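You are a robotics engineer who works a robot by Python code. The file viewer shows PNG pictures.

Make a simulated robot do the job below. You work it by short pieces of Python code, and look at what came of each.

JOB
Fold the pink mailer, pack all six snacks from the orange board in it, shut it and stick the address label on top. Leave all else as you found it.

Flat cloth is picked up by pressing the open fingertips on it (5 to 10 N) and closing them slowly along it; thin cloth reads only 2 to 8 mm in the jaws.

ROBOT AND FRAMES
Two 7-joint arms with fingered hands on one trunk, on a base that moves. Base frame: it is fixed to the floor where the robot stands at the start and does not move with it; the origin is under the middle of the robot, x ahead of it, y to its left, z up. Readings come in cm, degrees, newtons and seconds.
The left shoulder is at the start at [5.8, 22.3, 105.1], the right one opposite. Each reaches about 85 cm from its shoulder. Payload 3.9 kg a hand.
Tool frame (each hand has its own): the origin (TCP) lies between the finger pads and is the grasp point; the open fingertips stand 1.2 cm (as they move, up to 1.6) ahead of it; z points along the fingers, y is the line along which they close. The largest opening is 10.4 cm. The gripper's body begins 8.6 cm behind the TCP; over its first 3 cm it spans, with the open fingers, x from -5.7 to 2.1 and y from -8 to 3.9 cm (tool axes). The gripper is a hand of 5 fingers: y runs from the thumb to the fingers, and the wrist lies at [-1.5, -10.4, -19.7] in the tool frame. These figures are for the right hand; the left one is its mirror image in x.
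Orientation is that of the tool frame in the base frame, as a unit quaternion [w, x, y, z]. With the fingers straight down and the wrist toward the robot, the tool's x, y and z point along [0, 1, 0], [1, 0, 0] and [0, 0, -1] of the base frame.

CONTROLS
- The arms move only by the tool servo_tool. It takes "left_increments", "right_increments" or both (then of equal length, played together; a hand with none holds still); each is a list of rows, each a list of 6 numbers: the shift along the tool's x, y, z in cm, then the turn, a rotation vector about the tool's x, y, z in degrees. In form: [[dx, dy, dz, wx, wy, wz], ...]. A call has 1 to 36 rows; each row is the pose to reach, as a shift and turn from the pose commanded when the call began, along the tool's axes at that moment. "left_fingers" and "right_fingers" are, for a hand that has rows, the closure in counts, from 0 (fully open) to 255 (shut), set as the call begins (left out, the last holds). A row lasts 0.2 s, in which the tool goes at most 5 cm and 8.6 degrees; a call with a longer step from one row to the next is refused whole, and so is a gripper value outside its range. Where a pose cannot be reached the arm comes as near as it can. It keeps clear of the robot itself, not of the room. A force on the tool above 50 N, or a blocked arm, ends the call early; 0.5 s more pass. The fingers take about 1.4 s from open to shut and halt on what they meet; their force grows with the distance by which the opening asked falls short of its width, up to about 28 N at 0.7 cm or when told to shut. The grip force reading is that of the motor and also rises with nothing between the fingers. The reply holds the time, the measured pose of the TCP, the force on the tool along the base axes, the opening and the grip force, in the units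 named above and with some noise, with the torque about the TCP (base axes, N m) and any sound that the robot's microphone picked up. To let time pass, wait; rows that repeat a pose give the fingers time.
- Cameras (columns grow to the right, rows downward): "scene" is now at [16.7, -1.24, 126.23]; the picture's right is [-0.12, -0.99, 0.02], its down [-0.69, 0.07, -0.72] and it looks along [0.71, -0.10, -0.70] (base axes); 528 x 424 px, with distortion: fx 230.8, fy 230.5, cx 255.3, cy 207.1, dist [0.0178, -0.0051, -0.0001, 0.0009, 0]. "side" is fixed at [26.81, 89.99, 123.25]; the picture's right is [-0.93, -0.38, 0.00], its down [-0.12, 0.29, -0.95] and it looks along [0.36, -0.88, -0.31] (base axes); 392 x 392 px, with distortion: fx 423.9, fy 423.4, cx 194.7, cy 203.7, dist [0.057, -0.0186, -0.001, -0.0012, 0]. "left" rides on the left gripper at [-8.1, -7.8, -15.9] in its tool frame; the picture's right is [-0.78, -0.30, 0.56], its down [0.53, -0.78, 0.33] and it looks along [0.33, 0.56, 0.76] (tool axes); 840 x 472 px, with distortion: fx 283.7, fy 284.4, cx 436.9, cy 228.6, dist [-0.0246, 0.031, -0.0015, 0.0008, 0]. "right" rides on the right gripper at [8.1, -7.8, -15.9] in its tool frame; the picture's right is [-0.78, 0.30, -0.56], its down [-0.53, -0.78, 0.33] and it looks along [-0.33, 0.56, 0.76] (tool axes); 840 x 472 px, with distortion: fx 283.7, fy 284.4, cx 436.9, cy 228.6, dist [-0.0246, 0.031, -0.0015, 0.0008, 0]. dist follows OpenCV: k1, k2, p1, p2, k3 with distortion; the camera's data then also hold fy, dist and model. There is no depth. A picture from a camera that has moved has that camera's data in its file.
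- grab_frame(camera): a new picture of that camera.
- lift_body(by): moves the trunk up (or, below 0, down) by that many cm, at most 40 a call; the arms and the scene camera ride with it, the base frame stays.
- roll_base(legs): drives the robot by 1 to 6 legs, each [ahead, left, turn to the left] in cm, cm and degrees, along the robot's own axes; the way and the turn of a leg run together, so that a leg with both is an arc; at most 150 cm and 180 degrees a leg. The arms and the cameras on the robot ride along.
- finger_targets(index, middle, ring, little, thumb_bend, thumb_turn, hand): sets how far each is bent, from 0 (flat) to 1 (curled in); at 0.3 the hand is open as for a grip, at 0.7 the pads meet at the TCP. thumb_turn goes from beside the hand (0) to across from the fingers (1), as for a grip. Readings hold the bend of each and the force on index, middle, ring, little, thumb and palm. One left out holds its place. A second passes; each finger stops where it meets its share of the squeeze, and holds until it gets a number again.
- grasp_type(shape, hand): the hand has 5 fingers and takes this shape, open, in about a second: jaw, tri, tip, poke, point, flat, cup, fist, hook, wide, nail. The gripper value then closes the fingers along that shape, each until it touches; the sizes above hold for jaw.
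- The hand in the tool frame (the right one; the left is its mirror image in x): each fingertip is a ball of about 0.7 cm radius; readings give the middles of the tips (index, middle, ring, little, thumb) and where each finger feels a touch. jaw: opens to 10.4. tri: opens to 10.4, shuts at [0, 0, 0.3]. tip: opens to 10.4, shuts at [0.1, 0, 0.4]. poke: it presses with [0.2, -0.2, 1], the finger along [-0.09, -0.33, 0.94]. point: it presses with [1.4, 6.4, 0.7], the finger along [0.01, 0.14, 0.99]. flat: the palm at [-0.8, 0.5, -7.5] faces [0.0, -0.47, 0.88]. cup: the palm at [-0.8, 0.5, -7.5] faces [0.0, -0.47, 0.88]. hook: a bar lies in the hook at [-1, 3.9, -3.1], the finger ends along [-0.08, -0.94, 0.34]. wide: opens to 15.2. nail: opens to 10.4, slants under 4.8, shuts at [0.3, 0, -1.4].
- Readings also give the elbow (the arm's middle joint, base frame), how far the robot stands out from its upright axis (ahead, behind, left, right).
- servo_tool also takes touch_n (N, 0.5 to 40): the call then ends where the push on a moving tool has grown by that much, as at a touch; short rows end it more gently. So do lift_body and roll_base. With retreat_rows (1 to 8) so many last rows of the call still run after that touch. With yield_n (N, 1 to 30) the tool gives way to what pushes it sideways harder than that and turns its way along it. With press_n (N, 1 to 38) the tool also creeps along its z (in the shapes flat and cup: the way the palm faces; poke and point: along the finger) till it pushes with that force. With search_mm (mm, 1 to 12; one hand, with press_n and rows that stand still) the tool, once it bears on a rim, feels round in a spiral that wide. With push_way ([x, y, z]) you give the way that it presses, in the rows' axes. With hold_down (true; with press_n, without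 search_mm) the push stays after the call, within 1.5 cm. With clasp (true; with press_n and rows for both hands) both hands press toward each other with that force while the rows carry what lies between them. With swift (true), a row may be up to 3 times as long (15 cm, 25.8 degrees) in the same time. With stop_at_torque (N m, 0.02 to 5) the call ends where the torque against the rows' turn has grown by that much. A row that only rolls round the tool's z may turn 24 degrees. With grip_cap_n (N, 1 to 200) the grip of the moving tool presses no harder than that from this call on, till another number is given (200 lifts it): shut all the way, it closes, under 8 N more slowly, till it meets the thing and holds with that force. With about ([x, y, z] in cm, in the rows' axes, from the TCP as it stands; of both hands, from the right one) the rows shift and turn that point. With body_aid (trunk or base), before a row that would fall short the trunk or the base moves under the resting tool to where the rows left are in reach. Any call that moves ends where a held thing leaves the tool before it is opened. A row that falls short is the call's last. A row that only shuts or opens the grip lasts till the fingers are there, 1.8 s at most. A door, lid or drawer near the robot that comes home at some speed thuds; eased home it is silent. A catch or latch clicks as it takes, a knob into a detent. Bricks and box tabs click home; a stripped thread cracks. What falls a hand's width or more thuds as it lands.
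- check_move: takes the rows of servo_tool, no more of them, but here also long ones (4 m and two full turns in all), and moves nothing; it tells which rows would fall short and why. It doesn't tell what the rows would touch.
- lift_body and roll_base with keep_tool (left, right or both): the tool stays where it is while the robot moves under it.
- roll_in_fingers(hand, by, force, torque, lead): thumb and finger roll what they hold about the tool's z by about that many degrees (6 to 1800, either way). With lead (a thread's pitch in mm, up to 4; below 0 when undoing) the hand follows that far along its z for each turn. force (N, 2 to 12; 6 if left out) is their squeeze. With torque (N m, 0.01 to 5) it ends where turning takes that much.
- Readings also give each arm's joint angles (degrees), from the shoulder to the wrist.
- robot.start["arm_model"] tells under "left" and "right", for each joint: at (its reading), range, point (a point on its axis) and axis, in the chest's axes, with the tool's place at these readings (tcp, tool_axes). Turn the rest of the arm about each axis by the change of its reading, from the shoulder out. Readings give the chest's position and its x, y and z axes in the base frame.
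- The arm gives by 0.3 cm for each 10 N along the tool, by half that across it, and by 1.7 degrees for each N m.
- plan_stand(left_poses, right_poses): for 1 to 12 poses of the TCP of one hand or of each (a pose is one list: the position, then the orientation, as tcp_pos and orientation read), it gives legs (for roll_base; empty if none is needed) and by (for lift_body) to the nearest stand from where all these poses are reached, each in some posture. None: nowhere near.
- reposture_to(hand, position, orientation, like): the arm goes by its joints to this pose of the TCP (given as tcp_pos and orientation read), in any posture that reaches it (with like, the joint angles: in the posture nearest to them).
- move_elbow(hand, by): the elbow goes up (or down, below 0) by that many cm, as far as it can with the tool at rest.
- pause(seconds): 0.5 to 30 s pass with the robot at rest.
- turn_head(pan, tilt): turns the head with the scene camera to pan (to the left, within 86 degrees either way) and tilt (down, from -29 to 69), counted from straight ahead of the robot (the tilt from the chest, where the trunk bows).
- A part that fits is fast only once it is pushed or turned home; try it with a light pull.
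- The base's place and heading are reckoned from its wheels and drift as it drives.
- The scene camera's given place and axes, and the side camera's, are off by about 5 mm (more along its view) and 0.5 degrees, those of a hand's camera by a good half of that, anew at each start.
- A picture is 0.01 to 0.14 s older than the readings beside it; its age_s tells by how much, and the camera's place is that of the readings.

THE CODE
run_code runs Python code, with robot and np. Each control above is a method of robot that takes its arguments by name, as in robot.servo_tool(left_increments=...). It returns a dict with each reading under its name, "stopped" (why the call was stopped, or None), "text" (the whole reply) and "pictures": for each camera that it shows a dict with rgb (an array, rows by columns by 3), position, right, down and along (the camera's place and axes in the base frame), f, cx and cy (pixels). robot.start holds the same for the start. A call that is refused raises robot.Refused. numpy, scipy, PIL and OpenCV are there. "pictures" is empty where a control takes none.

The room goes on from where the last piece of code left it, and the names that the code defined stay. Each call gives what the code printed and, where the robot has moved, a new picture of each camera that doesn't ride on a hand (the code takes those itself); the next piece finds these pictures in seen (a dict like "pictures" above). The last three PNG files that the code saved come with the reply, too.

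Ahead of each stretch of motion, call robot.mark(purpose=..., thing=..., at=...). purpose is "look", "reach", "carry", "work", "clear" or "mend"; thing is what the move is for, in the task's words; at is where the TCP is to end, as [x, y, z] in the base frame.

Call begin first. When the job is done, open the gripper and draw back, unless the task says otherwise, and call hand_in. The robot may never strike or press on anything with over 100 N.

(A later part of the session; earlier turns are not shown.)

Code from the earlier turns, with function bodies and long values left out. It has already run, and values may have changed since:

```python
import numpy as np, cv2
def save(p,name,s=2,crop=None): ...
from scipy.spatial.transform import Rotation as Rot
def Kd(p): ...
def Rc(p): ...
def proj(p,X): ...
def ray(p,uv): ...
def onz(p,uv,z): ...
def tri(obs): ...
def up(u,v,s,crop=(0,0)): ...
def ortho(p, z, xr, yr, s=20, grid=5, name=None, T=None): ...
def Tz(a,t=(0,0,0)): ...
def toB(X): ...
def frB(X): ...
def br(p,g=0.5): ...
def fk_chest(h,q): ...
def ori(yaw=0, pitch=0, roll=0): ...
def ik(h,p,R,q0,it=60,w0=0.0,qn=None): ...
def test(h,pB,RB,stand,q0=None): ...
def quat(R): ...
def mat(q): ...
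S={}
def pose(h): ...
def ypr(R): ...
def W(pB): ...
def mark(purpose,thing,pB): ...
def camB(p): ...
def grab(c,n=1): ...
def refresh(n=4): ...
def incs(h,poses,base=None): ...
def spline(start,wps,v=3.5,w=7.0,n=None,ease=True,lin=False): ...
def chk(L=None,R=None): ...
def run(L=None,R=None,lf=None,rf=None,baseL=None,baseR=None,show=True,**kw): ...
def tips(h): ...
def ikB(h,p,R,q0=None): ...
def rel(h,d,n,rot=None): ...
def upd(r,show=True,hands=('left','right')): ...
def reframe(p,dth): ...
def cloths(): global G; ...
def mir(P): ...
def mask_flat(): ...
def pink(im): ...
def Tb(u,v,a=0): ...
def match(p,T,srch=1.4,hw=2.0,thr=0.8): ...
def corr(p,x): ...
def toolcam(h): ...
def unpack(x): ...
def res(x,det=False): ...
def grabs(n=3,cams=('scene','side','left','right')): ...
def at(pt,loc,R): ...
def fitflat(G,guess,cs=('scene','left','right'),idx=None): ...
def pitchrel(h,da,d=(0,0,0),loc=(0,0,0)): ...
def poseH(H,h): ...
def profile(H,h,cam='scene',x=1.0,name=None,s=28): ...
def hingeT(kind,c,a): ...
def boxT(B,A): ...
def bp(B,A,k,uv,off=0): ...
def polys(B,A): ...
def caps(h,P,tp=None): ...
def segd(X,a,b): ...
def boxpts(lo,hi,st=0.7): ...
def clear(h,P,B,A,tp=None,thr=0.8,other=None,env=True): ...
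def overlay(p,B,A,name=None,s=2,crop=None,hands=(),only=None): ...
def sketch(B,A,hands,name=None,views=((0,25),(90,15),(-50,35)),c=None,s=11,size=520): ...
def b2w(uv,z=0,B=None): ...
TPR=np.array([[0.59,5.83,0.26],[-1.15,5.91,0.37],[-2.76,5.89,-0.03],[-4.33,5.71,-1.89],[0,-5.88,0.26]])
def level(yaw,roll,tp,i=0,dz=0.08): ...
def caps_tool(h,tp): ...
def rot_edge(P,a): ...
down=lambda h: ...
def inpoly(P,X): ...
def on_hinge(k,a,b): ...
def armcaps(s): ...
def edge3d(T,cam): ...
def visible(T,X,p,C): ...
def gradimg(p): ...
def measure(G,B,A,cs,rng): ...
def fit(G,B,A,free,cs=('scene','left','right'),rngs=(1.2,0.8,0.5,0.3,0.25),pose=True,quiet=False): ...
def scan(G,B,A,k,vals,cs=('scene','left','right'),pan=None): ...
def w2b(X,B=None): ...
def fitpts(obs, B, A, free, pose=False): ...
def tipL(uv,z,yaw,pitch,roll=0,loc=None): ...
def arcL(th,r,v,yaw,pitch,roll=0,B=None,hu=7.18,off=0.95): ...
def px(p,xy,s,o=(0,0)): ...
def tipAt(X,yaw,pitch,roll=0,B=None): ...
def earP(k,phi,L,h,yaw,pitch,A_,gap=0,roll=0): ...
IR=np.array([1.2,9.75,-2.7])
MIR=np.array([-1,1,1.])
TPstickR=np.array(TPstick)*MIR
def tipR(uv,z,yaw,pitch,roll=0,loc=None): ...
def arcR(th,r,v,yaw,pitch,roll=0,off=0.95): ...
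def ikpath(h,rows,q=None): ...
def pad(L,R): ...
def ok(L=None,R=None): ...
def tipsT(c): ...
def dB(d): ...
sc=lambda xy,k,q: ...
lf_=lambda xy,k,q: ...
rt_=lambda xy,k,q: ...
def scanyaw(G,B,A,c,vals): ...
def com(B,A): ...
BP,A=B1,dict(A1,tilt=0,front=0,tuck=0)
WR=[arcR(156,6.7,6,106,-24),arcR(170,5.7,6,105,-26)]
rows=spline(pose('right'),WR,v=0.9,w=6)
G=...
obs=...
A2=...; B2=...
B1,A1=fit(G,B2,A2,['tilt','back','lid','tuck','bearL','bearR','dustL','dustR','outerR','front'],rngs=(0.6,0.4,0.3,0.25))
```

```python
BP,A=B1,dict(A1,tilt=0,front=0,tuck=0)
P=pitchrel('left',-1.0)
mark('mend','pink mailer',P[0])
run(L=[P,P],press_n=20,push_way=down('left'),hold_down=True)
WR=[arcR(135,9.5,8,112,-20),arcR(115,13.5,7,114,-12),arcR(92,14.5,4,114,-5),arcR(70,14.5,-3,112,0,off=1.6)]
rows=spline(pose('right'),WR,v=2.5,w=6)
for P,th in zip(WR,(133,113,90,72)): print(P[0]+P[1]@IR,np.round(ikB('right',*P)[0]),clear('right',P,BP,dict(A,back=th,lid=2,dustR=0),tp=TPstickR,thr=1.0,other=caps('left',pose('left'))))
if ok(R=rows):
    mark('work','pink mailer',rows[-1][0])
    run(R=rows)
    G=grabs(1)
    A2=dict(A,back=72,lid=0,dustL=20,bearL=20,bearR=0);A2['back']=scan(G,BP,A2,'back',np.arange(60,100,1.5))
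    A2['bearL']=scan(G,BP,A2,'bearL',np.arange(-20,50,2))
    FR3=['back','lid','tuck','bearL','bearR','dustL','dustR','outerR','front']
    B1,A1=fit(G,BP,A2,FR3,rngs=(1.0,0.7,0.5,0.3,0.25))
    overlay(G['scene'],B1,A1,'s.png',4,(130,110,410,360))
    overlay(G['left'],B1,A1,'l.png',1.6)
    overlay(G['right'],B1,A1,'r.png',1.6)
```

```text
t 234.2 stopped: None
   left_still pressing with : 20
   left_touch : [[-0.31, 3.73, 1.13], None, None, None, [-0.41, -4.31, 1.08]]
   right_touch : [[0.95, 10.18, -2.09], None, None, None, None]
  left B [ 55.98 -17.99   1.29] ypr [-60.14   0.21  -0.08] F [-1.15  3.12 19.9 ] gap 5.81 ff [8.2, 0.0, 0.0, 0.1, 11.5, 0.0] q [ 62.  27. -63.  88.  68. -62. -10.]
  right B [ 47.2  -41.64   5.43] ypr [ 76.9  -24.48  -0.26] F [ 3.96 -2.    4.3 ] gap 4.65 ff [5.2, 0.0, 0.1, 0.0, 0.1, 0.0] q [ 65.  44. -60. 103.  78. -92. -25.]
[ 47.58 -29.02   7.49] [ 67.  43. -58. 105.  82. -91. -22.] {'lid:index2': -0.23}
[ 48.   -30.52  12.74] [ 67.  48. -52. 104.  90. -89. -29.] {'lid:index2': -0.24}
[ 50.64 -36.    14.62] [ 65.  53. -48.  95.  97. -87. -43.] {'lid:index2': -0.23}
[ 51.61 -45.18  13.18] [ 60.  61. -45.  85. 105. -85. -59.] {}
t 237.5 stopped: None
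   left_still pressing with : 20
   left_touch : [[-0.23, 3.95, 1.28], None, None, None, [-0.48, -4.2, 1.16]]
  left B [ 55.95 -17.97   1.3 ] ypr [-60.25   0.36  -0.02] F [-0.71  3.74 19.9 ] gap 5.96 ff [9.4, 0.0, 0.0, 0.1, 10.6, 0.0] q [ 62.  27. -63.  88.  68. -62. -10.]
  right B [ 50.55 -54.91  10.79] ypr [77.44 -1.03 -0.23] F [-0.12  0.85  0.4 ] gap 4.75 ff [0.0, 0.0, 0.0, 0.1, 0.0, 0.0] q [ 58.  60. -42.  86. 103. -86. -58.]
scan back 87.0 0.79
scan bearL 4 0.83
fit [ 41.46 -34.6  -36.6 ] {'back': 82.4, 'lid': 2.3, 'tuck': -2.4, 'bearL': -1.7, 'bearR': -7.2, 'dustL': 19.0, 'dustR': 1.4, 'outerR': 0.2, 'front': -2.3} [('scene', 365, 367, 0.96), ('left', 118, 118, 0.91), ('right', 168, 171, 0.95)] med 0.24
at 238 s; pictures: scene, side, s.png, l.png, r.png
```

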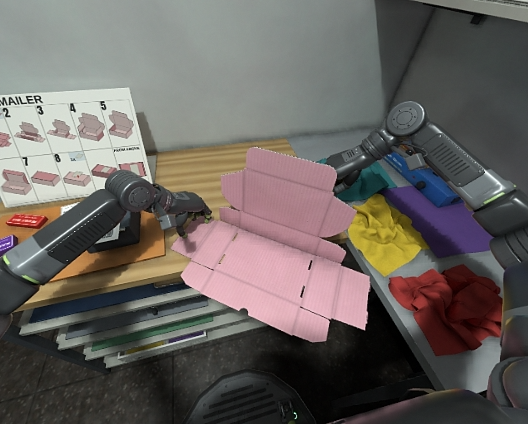

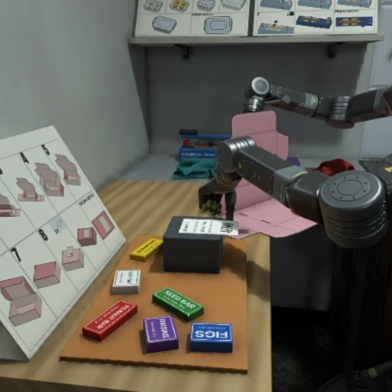

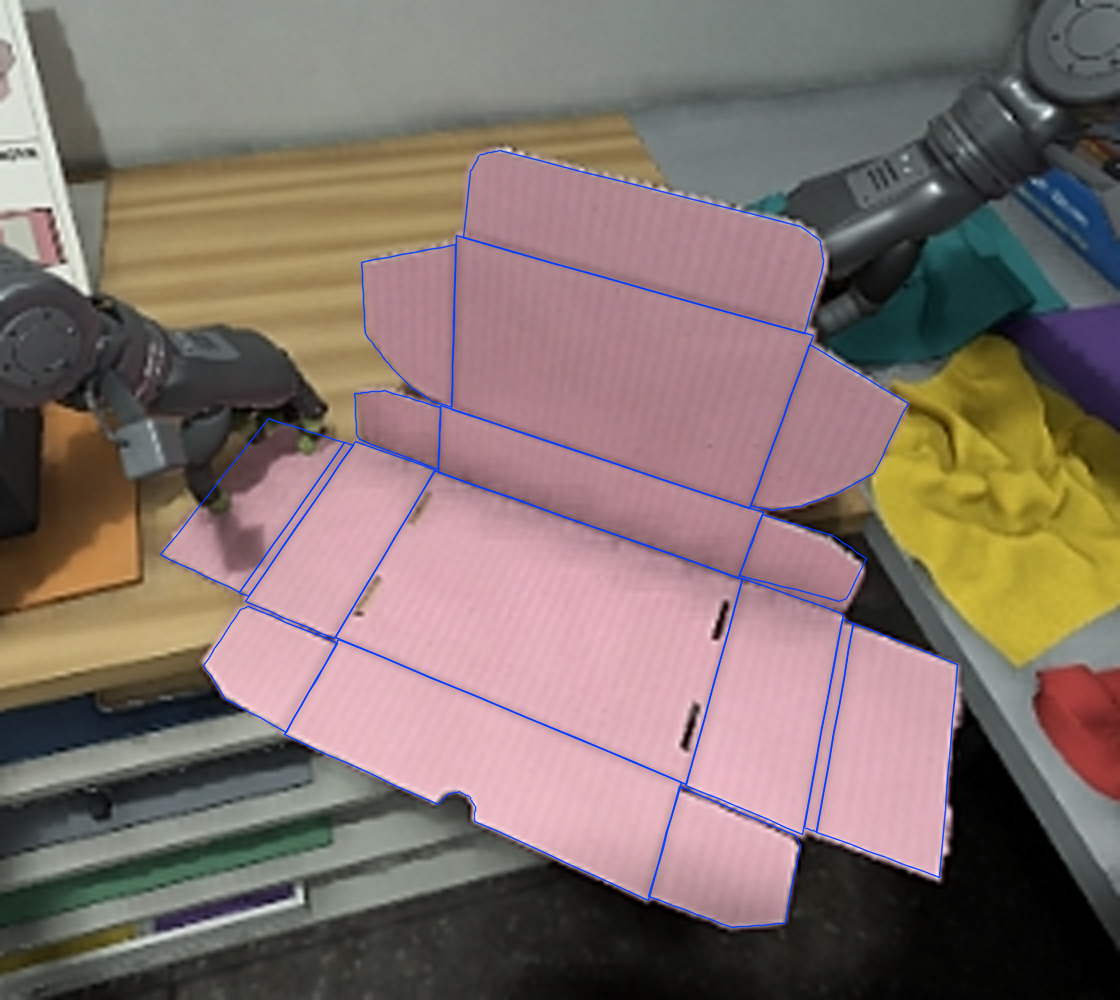

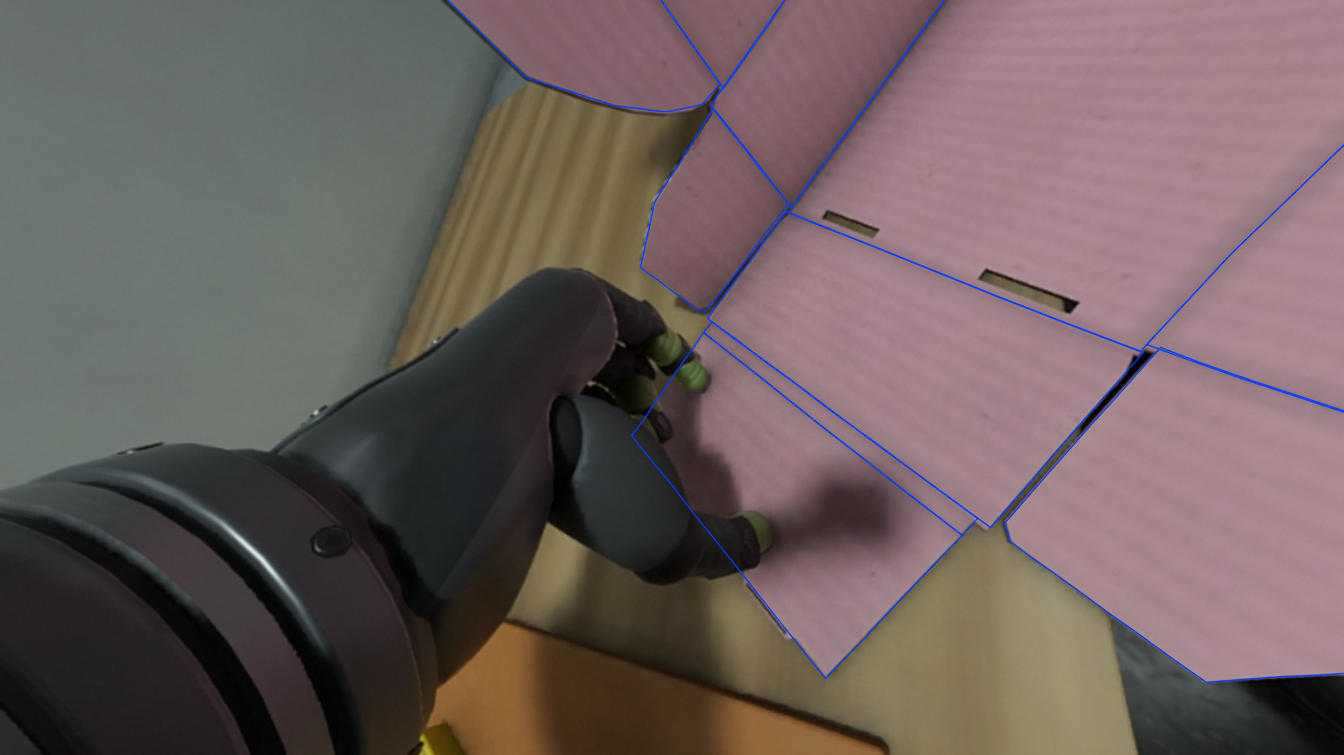

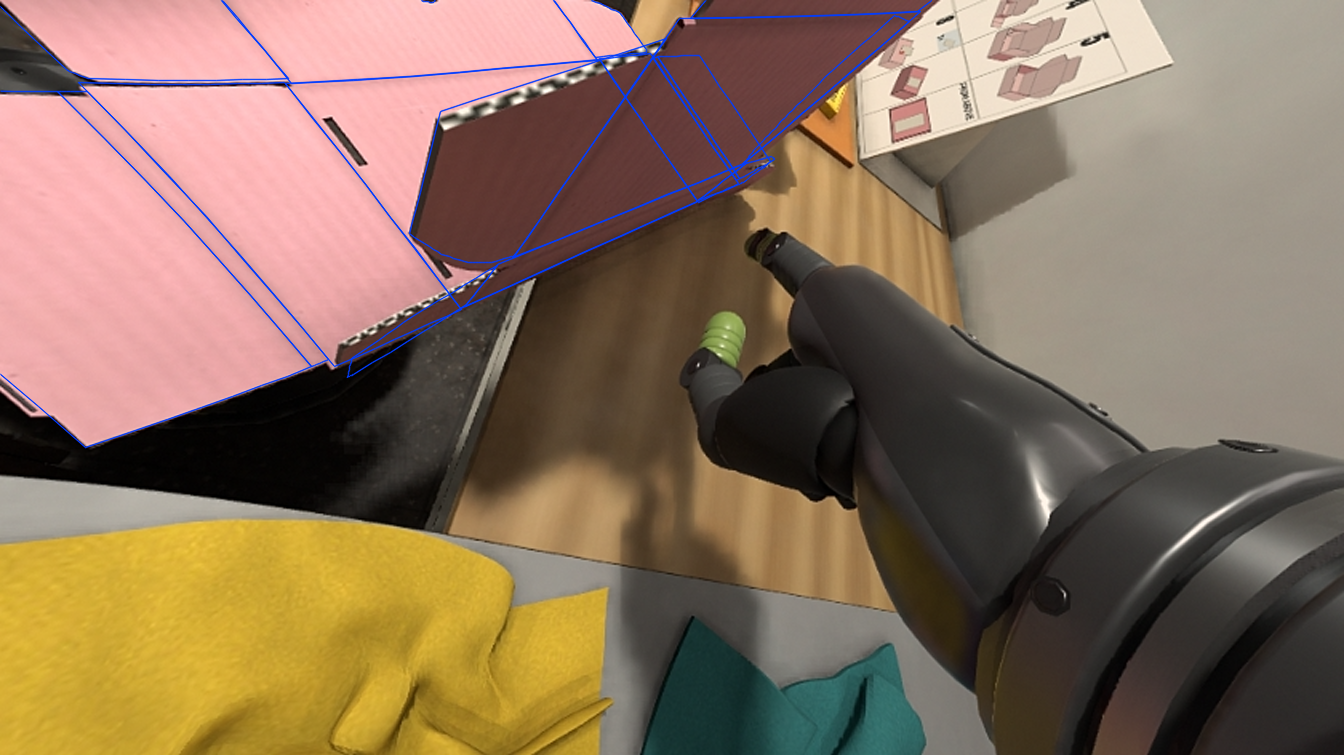

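```python
BP,A=B1,dict(A1,tilt=0,front=0,tuck=0,lid=0,bearR=-2)
PW=at((32,-56,9),IR,ori(45,18,0))
rowsR=spline(pose('right'),[tipR((12.5,-15),13.5,105,2),tipR((9,-22),12,95,8),PW],v=4)
for P,(q,ep,er,pts) in zip(rowsR,ikpath('right',rowsR)): print(P[0],np.round(q),round(ep,2),clear('right',P,BP,A,tp=TPstickR,thr=1.5))
def rollrel(h,a,loc=(0,0,0.4),P=None):
    p,R=pose(h) if P is None else P;R2=R@Rot.from_euler('y',a,degrees=True).as_matrix();return at(p+R@np.array(loc),loc,R2)
for a in (-24,24): print(a,ypr(rollrel('left',a)[1]))
a=24 if ypr(rollrel('left',24)[1])[2]>0 else -24
P1=rollrel('left',a);P2=(P1[0]+[10,0,0],P1[1])
print(np.round(ikB('left',*P1)[0]),np.round(ikB('left',*P2)[0]))
print(clear('left',P1,BP,A,thr=1.5),clear('left',P2,BP+[10,0,0],A,thr=1.5))
print(ok(R=rowsR),ok(L=spline(pose('left'),[P1,P2])))
```

```text
[ 49.38 -56.28  10.78] [ 56.  63. -41.  87. 105. -86. -59.] 0.0 {}
[ 46.87 -58.86  10.74] [ 51.  70. -39.  90. 109. -83. -60.] 0.0 {}
[ 44.09 -61.15  10.65] [ 45.  78. -37.  94. 115. -78. -63.] 0.0 {}
[ 41.04 -63.05  10.51] [ 37.  88. -37.  97. 124. -71. -68.] 0.0 {}
[ 37.77 -64.51  10.11] [ 32. 100. -43. 101. 138. -60. -77.] 0.0 {}
[ 34.5  -65.66   9.15] [ 34. 108. -54. 105. 149. -54. -88.] 0.0 {}
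[ 31.38 -66.15   7.78] [ 41. 113. -68. 108. 156. -49. -96.] 0.0 {}
[ 29.22 -65.51   6.27] [  49.  116.  -81.  112.  162.  -44. -103.] 0.0 {}
[ 27.51 -63.93   4.44] [  62.  118.  -97.  116.  162.  -39. -105.] 0.0 {}
[ 26.88 -62.82   3.42] [  69.  119. -104.  118.  162.  -36. -106.] 0.0 {}
-24 [-60.41   0.4  -24.02]
24 [-60.09   0.4   23.98]
[ 61.  28. -71. 101.  37. -62.   4.] [ 66.  19. -69.  75.  47. -53. -13.]
{'innerL:thumb2': -0.14, 'innerL:index2': 0.03, 'table:thumb2': 0.27, 'table:index2': 0.36, 'stripL:index2': 1.26} {'innerL:thumb2': -0.14, 'innerL:index2': 0.03, 'table:thumb2': 0.23, 'table:index2': 0.39, 'stripL:index2': 1.26}
True True
at 238 s; pictures: scene, side
```

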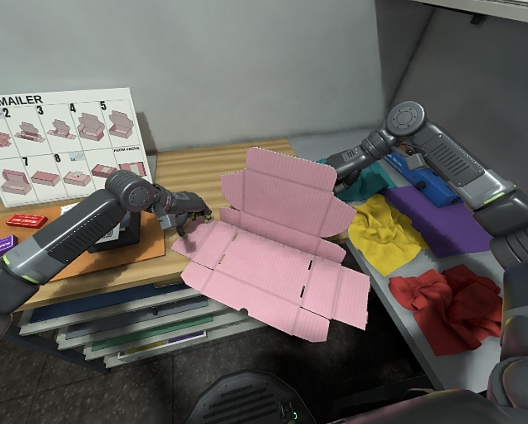

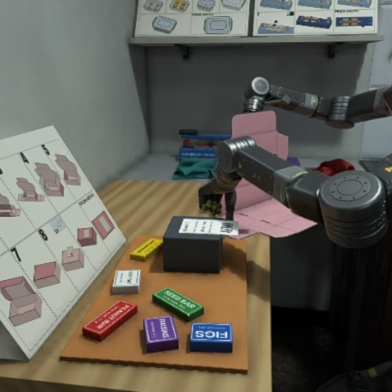

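```python
PW=at((36,-56,10),IR,ori(52,2,0))
rowsR=spline(pose('right'),[tipR((12.5,-15),13.3,105,1),PW],v=4)
print([np.round(x[0]) for x in ikpath('right',rowsR)][-1],[clear('right',P,BP,A,tp=TPstickR,thr=1.5) for P in rowsR])
if ok(R=rowsR):
    mark('clear','pink mailer',rowsR[-1][0]);run(R=rowsR)
    P1=rollrel('left',24);P2=(P1[0]+[10,0,0],P1[1])
    rows=spline(pose('left'),[P1],w=7)+spline(P1,[P2],v=1.6)
    mark('mend','pink mailer',P2[0])
    run(L=rows,press_n=11,push_way=down('left'),hold_down=True)
    G=grabs(1)
    print(S['left_fingertips'])
    overlay(G['scene'],BP+[10,0,0],A,'s.png',4,(130,90,410,340))
    overlay(G['left'],BP+[10,0,0],A,'l.png',1.6)
```

```text
[ 38. 115. -65. 116. 145. -39. -80.] [{}, {}, {}, {}, {}, {}, {}]
t 239.6 stopped: None
   left_still pressing with : 20
   left_touch : [[-0.35, 4.07, 1.22], None, None, None, [-0.45, -4.16, 1.08]]
  left B [ 55.99 -17.98   1.27] ypr [-60.14   0.4    0.09] F [ 0.46  2.56 20.8 ] gap 5.8 ff [7.3, 0.0, 0.0, 0.0, 13.3, 0.0] q [ 62.  27. -63.  88.  68. -62. -10.]
  right B [ 30.8  -64.32   6.97] ypr [51.9   2.17  0.26] F [0.95 0.61 0.4 ] gap 4.75 ff [0.0, 0.0, 0.1, 0.0, 0.0, 0.0] q [ 39. 115. -65. 117. 145. -40. -80.]
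t 242.7 stopped: None
   left_still pressing with : 11
   left_touch : [[-0.2, 4.01, 1.16], None, None, None, None]
  left B [ 65.48 -18.19   0.99] ypr [-60.18  -0.02  23.64] F [-0.14 -0.17  1.8 ] gap 6.01 ff [0.8, 0.0, 0.1, 0.0, 0.0, 0.0] q [ 66.  20. -68.  78.  46. -55. -12.]
  right B [ 31.08 -64.35   6.85] ypr [51.9   2.06  0.23] F [ 0.52 -0.42  0.8 ] gap 4.75 ff [0.0, 0.0, 0.0, 0.0, 0.0, 0.0] q [ 39. 115. -65. 117. 145. -40. -79.]
[[0.01, 3.61, 0.39], [0.82, -0.39, -4.66], [2.43, -0.72, -5.65], [3.62, -0.84, -6.09], [-0.01, -3.71, 0.3]]
at 243 s; pictures: scene, side, s.png, l.png
```

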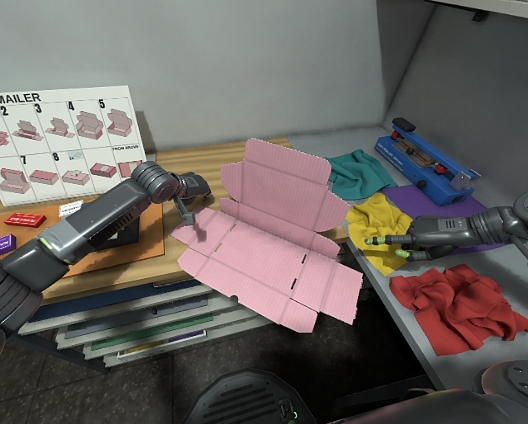

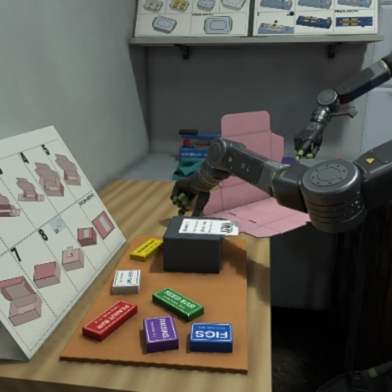

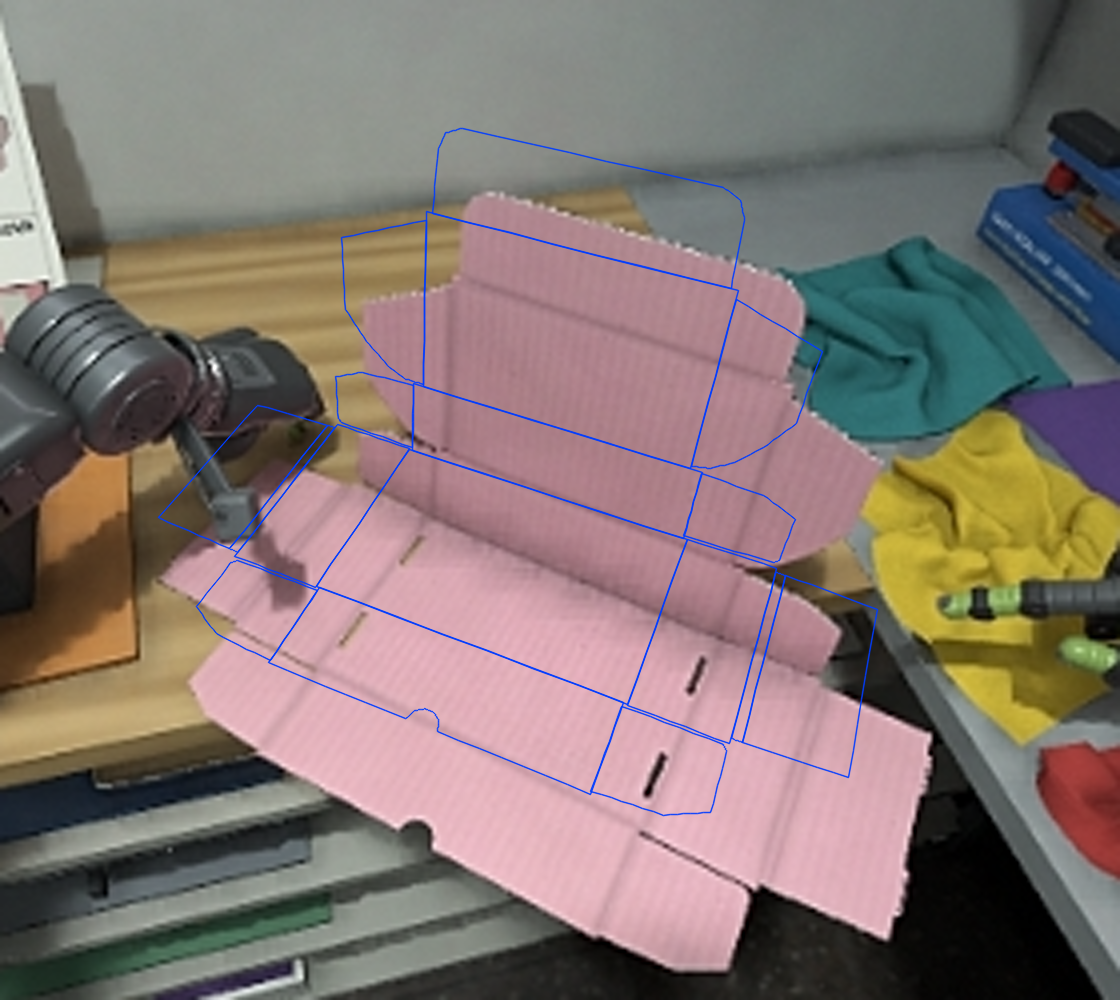

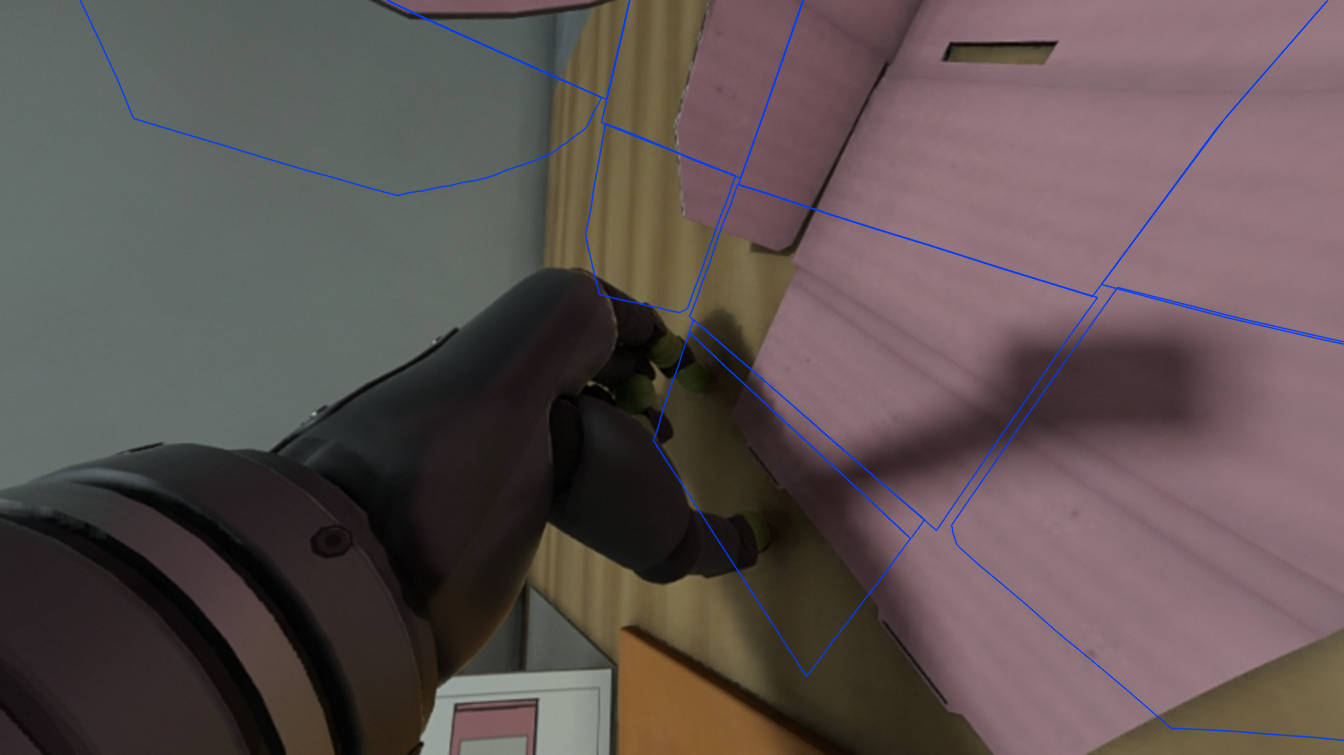

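```python
sc=lambda xy,k,q:(*px(G['scene'],xy,4,(130,90)),k,q)
obs=[sc((415,822),'front',(-12.56,0)),sc((190,682),'fearL',(-11.87,17.8)),sc((888,940),'innerR',(-6.54,-24.86)),sc((932,735),'innerR',(6.54,-24.86)),sc((728,968),'fearR',(-11.87,-17.8)),sc((158,580),'innerL',(-6.54,24.86)),
sc((353,628),'base',(-3.76,10.68)),sc((412,549),'base',(3.76,10.68)),sc((697,675),'base',(3.76,-10.68)),sc((655,775),'base',(-3.76,-10.68)),lf_((1000,52),'base',(3.76,10.68)),lf_((732,412),'innerL',(6.54,24.86)),sc((881,460),'dustR',(25.06,-15.79))]
B2,A2=fitpts(obs,BP,A,['back','tilt'],pose=True)
B1,A1=fit(G,B2,A2,['tilt']+FR3,rngs=(0.6,0.4,0.3,0.25))
print(w2b(tips('left')[0],B1),w2b(tips('left')[4],B1))
print(com(B1,A1))
overlay(G['scene'],B1,A1,'s.png',4,(130,90,410,340))
overlay(G['right'],B1,A1,'r.png',1.6)
```

```text
pts [ 43.76 -33.87 -41.45] {'back': np.float64(83.2), 'tilt': np.float64(-1.1)} [ 2.5  0.6 -0.1  0.8  0.6  1.3  0.4  1.6  0.3  1.6  0.8  0.5  0.5  1.6  0.5  1.8  0.2  1.3  0.2  0.9 -2.3  0.2  1.4  1.2  0.7  0.2]
fit [ 43.78 -33.84 -40.92] {'tilt': -0.4, 'back': 81.0, 'lid': 3.2, 'tuck': -4.4, 'bearL': -2.7, 'bearR': -0.1, 'dustL': 18.9, 'dustR': 1.8, 'outerR': 0.6, 'front': 0.3} [('scene', 367, 367, 0.98), ('left', 76, 76, 0.98), ('right', 238, 238, 0.94)] med 0.24
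[ 9.61 25.    0.64] [ 2.68 27.36  0.71]
[ 45.66 -35.45   5.26]
at 243 s; pictures: s.png, r.png
```

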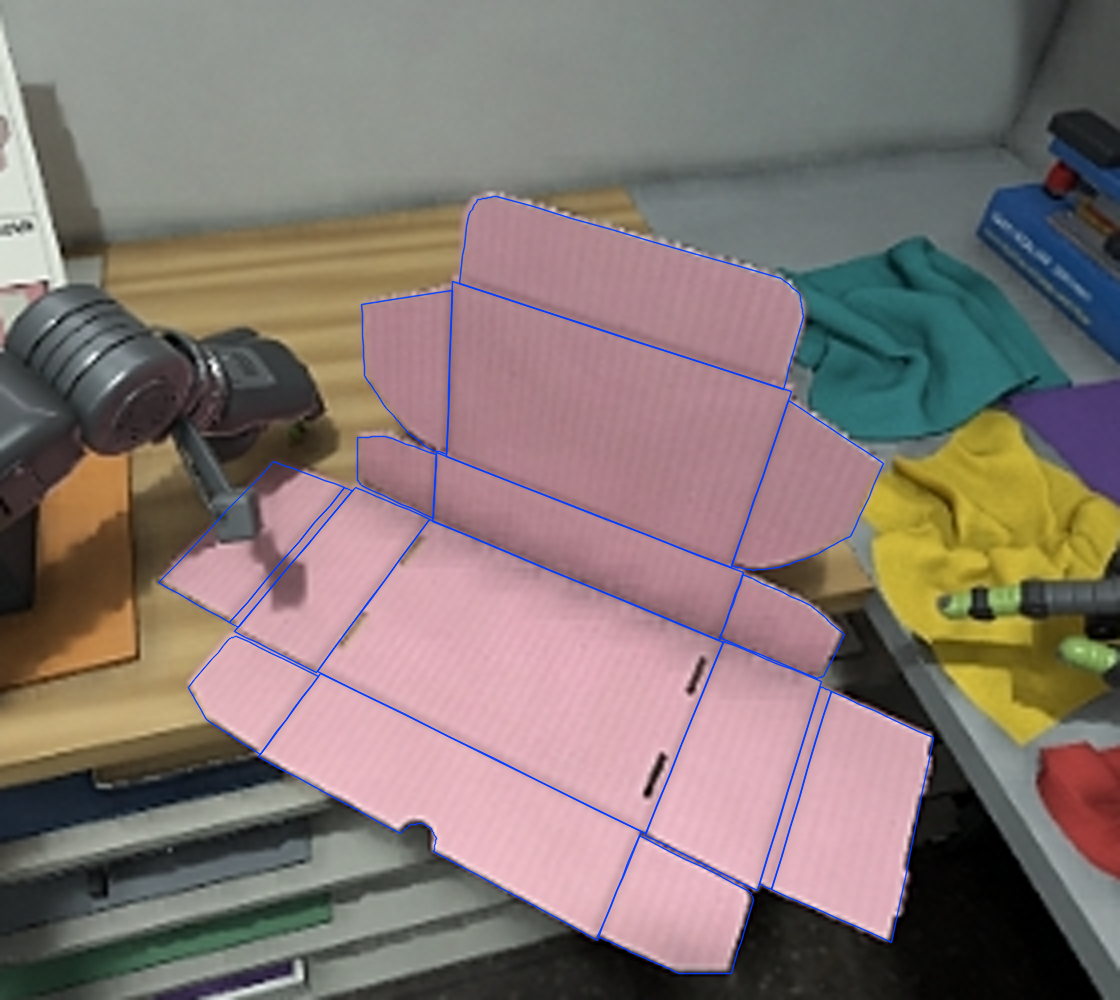

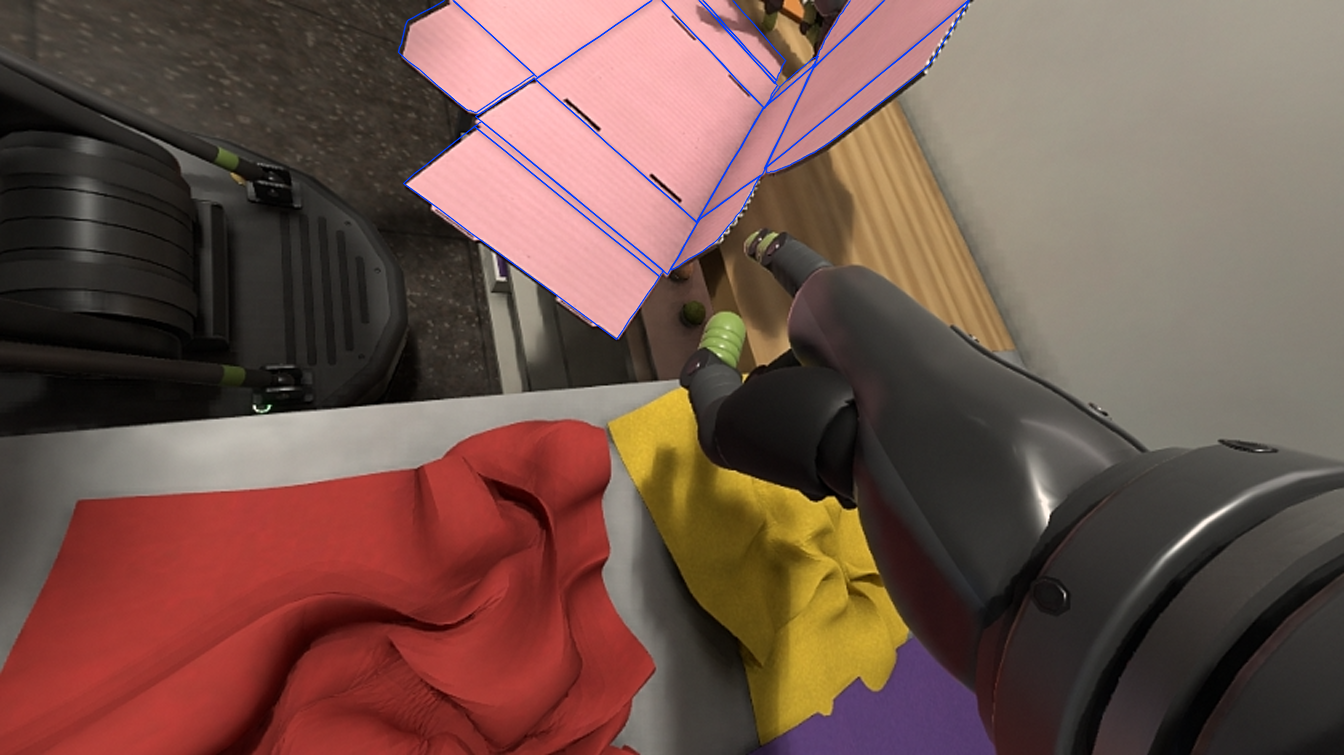

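```python
BP,A=B1,dict(A1,tilt=0,front=0,tuck=0,lid=0,back=83)
TPL=np.array(TPR)*MIR
print(TPL)
def holdL(uv,z,yaw,roll,B=None):
    B=BP if B is None else B;return at(b2w(uv,z,B),TPL[0],level(yaw+B[2],roll,TPL))
BT=np.array([51.5,-34.3,-36])
H0=holdL((2.7,0),1.2,-86,26);H1=holdL((2.7,0),0.8,-86,26,BT)
for H,B_ in((H0,BP),(H1,BT)):
    print(ypr(H[1]),np.round(ikB('left',*H)[0]),ikB('left',*H)[1:3],clear('left',H,B_,A,tp=TPL,thr=1.2),w2b(H[0]+H[1]@TPL[4],B_))
for f in (100,120,142): print(clear('left',H1,BT,dict(A,front=f),tp=TPL,thr=1.5,env=False))
Pm=at(b2w((0,19),5),(0,0,0),ori(-90,0,24))
p,R=pose('left')
rows1=spline((p,R),[(p+[-1,0.5,2.5],R),Pm],v=3.5)
rows2=spline(Pm,[holdL((1.8,3),3.2,-80,26),H0],v=3)
print([clear('left',P,BP,A,thr=1.0) for P in rows1],[clear('left',P,BP,A,tp=TPL,thr=1.0) for P in rows2])
print(ok(L=rows1+rows2+[H1]))
```

```text
[[-0.59  5.83  0.26]
 [ 1.15  5.91  0.37]
 [ 2.76  5.89 -0.03]
 [ 4.33  5.71 -1.89]
 [-0.   -5.88  0.26]]
[-126.92    1.84   26.  ] [ 67.  15. -74.  82.  93. -59. -81.] (np.float64(0.002737956835506251), np.float64(0.004936545976858655)) {'outerL:thumb2': 0.17, 'base:thumb2': 0.25, 'base:index2': 0.35, 'table:thumb2': 0.44, 'table:index2': 0.65, 'back:little2': 0.91, 'base:middle2': 1.03} [ 2.58 11.72  1.12]
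[-122.      1.84   26.  ] [ 69.   8. -70.  62.  96. -61. -91.] (np.float64(0.0005896528977500255), np.float64(0.0014367568369252513)) {'outerL:thumb2': -0.23, 'base:thumb2': -0.11, 'base:index2': -0.05, 'table:thumb2': 0.14, 'table:index2': 0.26, 'base:middle2': 0.63, 'back:little2': 0.86} [ 2.58 11.72  0.72]
{'outerL:thumb2': -0.23, 'base:thumb2': -0.11, 'base:index2': -0.05, 'base:middle2': 0.63, 'back:little2': 0.86, 'back:ring2': 1.14}
{'outerL:thumb2': -0.23, 'base:thumb2': -0.11, 'base:index2': -0.05, 'base:middle2': 0.63, 'back:little2': 0.86, 'back:ring2': 1.14}
{'outerL:thumb2': -0.23, 'base:thumb2': -0.11, 'base:index2': -0.05, 'base:middle2': 0.63, 'back:little2': 0.86, 'back:ring2': 1.14, 'front:thumb1': 1.31}
[{}, {}, {}, {}, {}, {}, {}] [{}, {}, {}, {}, {}, {'outerL:thumb2': 1.0}, {'outerL:thumb2': 0.17, 'base:thumb2': 0.25, 'base:index2': 0.35, 'table:thumb2': 0.44, 'table:index2': 0.65, 'back:little2': 0.91}]
True
at 243 s; pictures: scene, side
```

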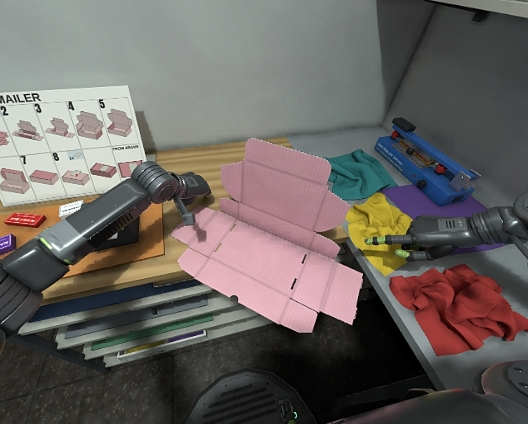

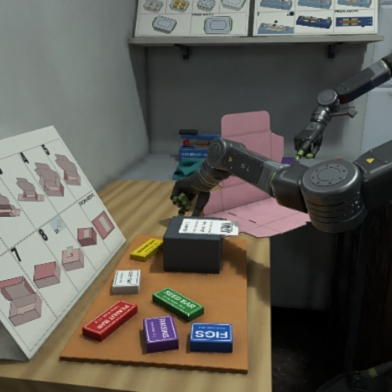

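```python
H0=holdL((2.7,-1),1.2,-86,26)
mark('mend','pink mailer',H0[0])
run(L=rows1,show=False)
upd(robot.grasp_type(shape='jaw',hand='left'),False)
rows2=spline(pose('left'),[holdL((1.8,2),3.2,-80,26),H0],v=3)
run(L=rows2,lf=0)
print(S['left_fingertips'],w2b(tips('left')[0]),w2b(tips('left')[4]))
run(L=[pose('left')]*3,press_n=9,push_way=down('left'),hold_down=True)
print(S['left_fingertips'],w2b(tips('left')[0]),w2b(tips('left')[4]))
G=grabs(1)
B1,A1=fit(G,BP,A,FR3,rngs=(0.8,0.5,0.3,0.25))
overlay(G['left'],B1,A1,'l.png',1.6)
```

```text
t 248.0 stopped: None
  left B [ 49.14 -32.22   1.42] ypr [-126.9     1.98   25.98] F [-1.33 -0.01 -0.1 ] gap 10.25 ff [0.0, 0.1, 0.0, 0.0, 0.0, 0.0] q [ 64.  14. -71.  83.  90. -61. -80.]
  right B [ 31.08 -64.37   6.82] ypr [51.9   2.06  0.23] F [ 0.52 -0.42 -0.1 ] gap 4.75 ff [0.1, 0.0, 0.1, 0.0, 0.0, 0.0] q [ 39. 115. -65. 117. 144. -39. -79.]
[[-0.57, 5.72, 0.29], [1.03, 5.97, 0.4], [2.8, 6.01, -0.01], [4.31, 5.76, -1.9], [0.03, -5.92, 0.25]] [ 2.92 -1.01  1.09] [ 2.8  10.64  1.02]
t 249.1 stopped: None
   left_mean force : [-0.06, 0.3, 3.64]
   left_still pressing with : 9
   left_touch : [[-0.69, 5.63, 0.76], None, None, None, [-0.19, -6.53, 0.72]]
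   right_mean force : [-0.18, 0.11, -0.09]
  left B [ 48.94 -32.05   0.92] ypr [-126.78    1.96   26.2 ] F [-0.97  0.73  7.8 ] gap 9.75 ff [3.9, 0.1, 0.0, 0.0, 4.3, 0.0] q [ 63.  14. -71.  83.  89. -60. -81.]
  right B [ 30.98 -64.34   7.01] ypr [51.9   2.06  0.23] F [ 0.16 -0.65  1.  ] gap 4.75 ff [0.1, 0.0, 0.0, 0.0, 0.0, 0.1] q [ 39. 115. -65. 117. 144. -39. -80.]
[[-0.41, 5.65, 0.33], [1.03, 5.97, 0.4], [2.8, 6.01, -0.01], [4.31, 5.76, -1.9], [0.19, -6.03, 0.11]] [ 2.83 -0.94  0.62] [ 2.61 10.76  0.72]
fit [ 43.83 -33.73 -40.78] {'back': 80.6, 'lid': 3.3, 'tuck': -3.1, 'bearL': -2.6, 'bearR': 0.2, 'dustL': 18.0, 'dustR': 2.5, 'outerR': -0.1, 'front': 1.0} [('scene', 278, 279, 0.97), ('left', 152, 156, 0.8), ('right', 188, 188, 0.96)] med 0.22
at 249 s; pictures: scene, side, l.png
```

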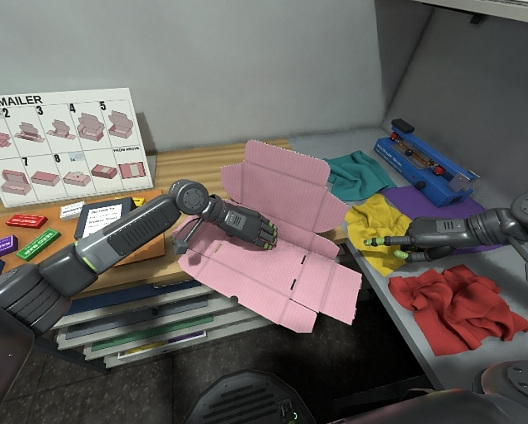

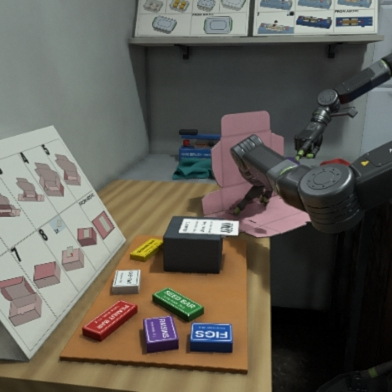

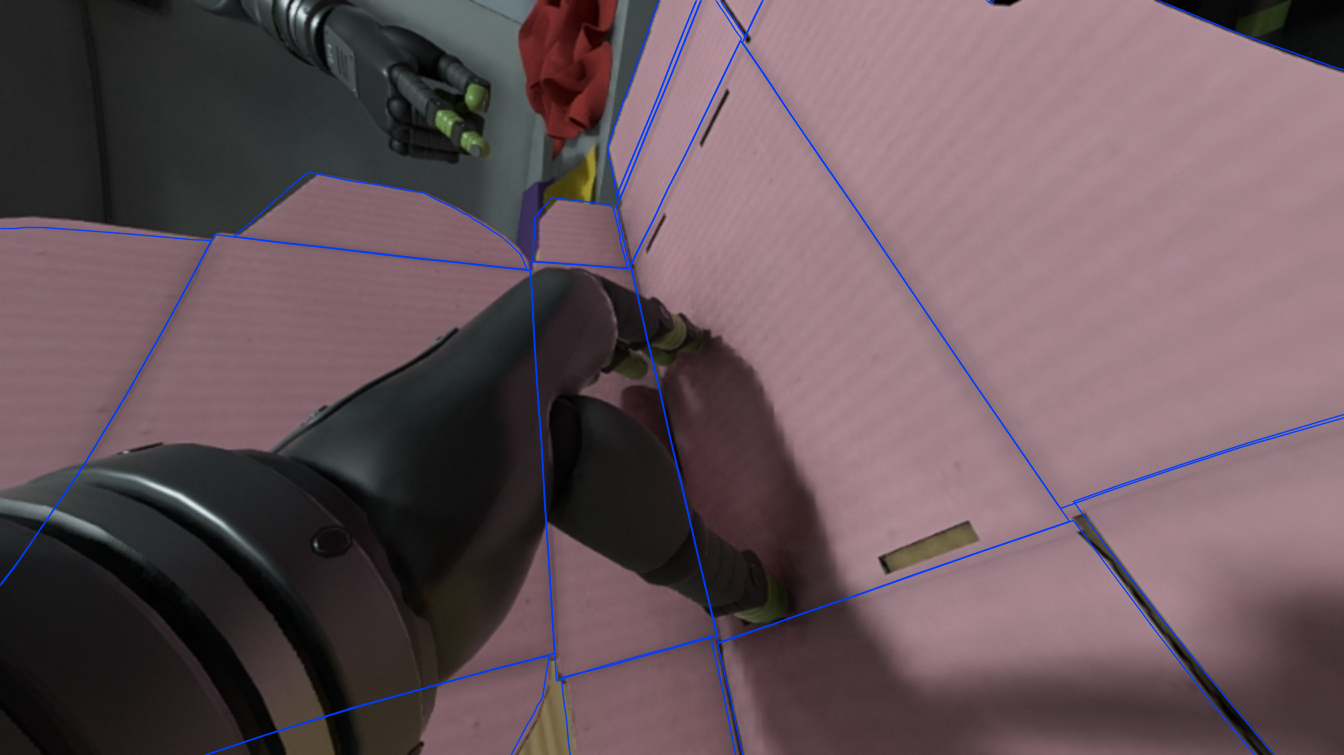

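```python
BP=B1
def moved(P,B0,B1):
    T=Tb(*B1)@np.linalg.inv(Tb(*B0));return (T[:3,:3]@P[0]+T[:3,3],T[:3,:3]@P[1])
P2=moved(pose('left'),BP,BT+[0.3,0,0])
rows=spline(pose('left'),[P2],v=1.3)
mark('mend','pink mailer',P2[0])
run(L=rows,press_n=8,push_way=down('left'),hold_down=True)
G=grabs(1)
print(S['left_fingertips'])
try: B1,A1=fit(G,BT,A,FR3,rngs=(1.5,1.0,0.7,0.5,0.3,0.25))
except Exception as e: print(e);B1,A1=BT,A
print(w2b(tips('left')[0],B1),w2b(tips('left')[4],B1))
overlay(G['scene'],B1,A1,'s.png',4,(130,90,410,340))
overlay(G['left'],B1,A1,'l.png',1.6)
```

```text
t 251.3 stopped: None
   left_still pressing with : 8
   left_touch : [None, None, None, None, [-0.44, -6.42, 0.78]]
  left B [ 56.63 -32.41   1.12] ypr [-122.67    1.09   26.27] F [-4.26  1.56  9.3 ] gap 9.44 ff [0.3, 0.0, 0.3, 0.0, 8.3, 0.0] q [ 67.   6. -67.  63.  92. -62. -89.]
  right B [ 30.95 -64.34   7.03] ypr [51.9   2.06  0.23] F [-0.28  0.57  0.7 ] gap 4.75 ff [0.1, 0.0, 0.0, 0.1, 0.0, 0.0] q [ 39. 115. -65. 117. 144. -39. -79.]
[[-0.63, 5.92, 0.34], [1.03, 5.97, 0.4], [2.8, 6.01, -0.01], [4.31, 5.76, -1.9], [-0.08, -5.74, 0.08]]
fit [ 50.53 -33.8  -41.43] {'back': 80.2, 'lid': -1.0, 'tuck': -2.3, 'bearL': 7.5, 'bearR': -21.9, 'dustL': 17.3, 'dustR': -0.7, 'outerR': 0.8, 'front': 0.3} [('scene', 270, 274, 0.94), ('left', 139, 148, 0.81), ('right', 179, 179, 0.95)] med 0.22
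[ 4.1  -0.85  0.64] [ 2.79 10.75  0.91]
at 253 s; pictures: scene, side, s.png, l.png
```

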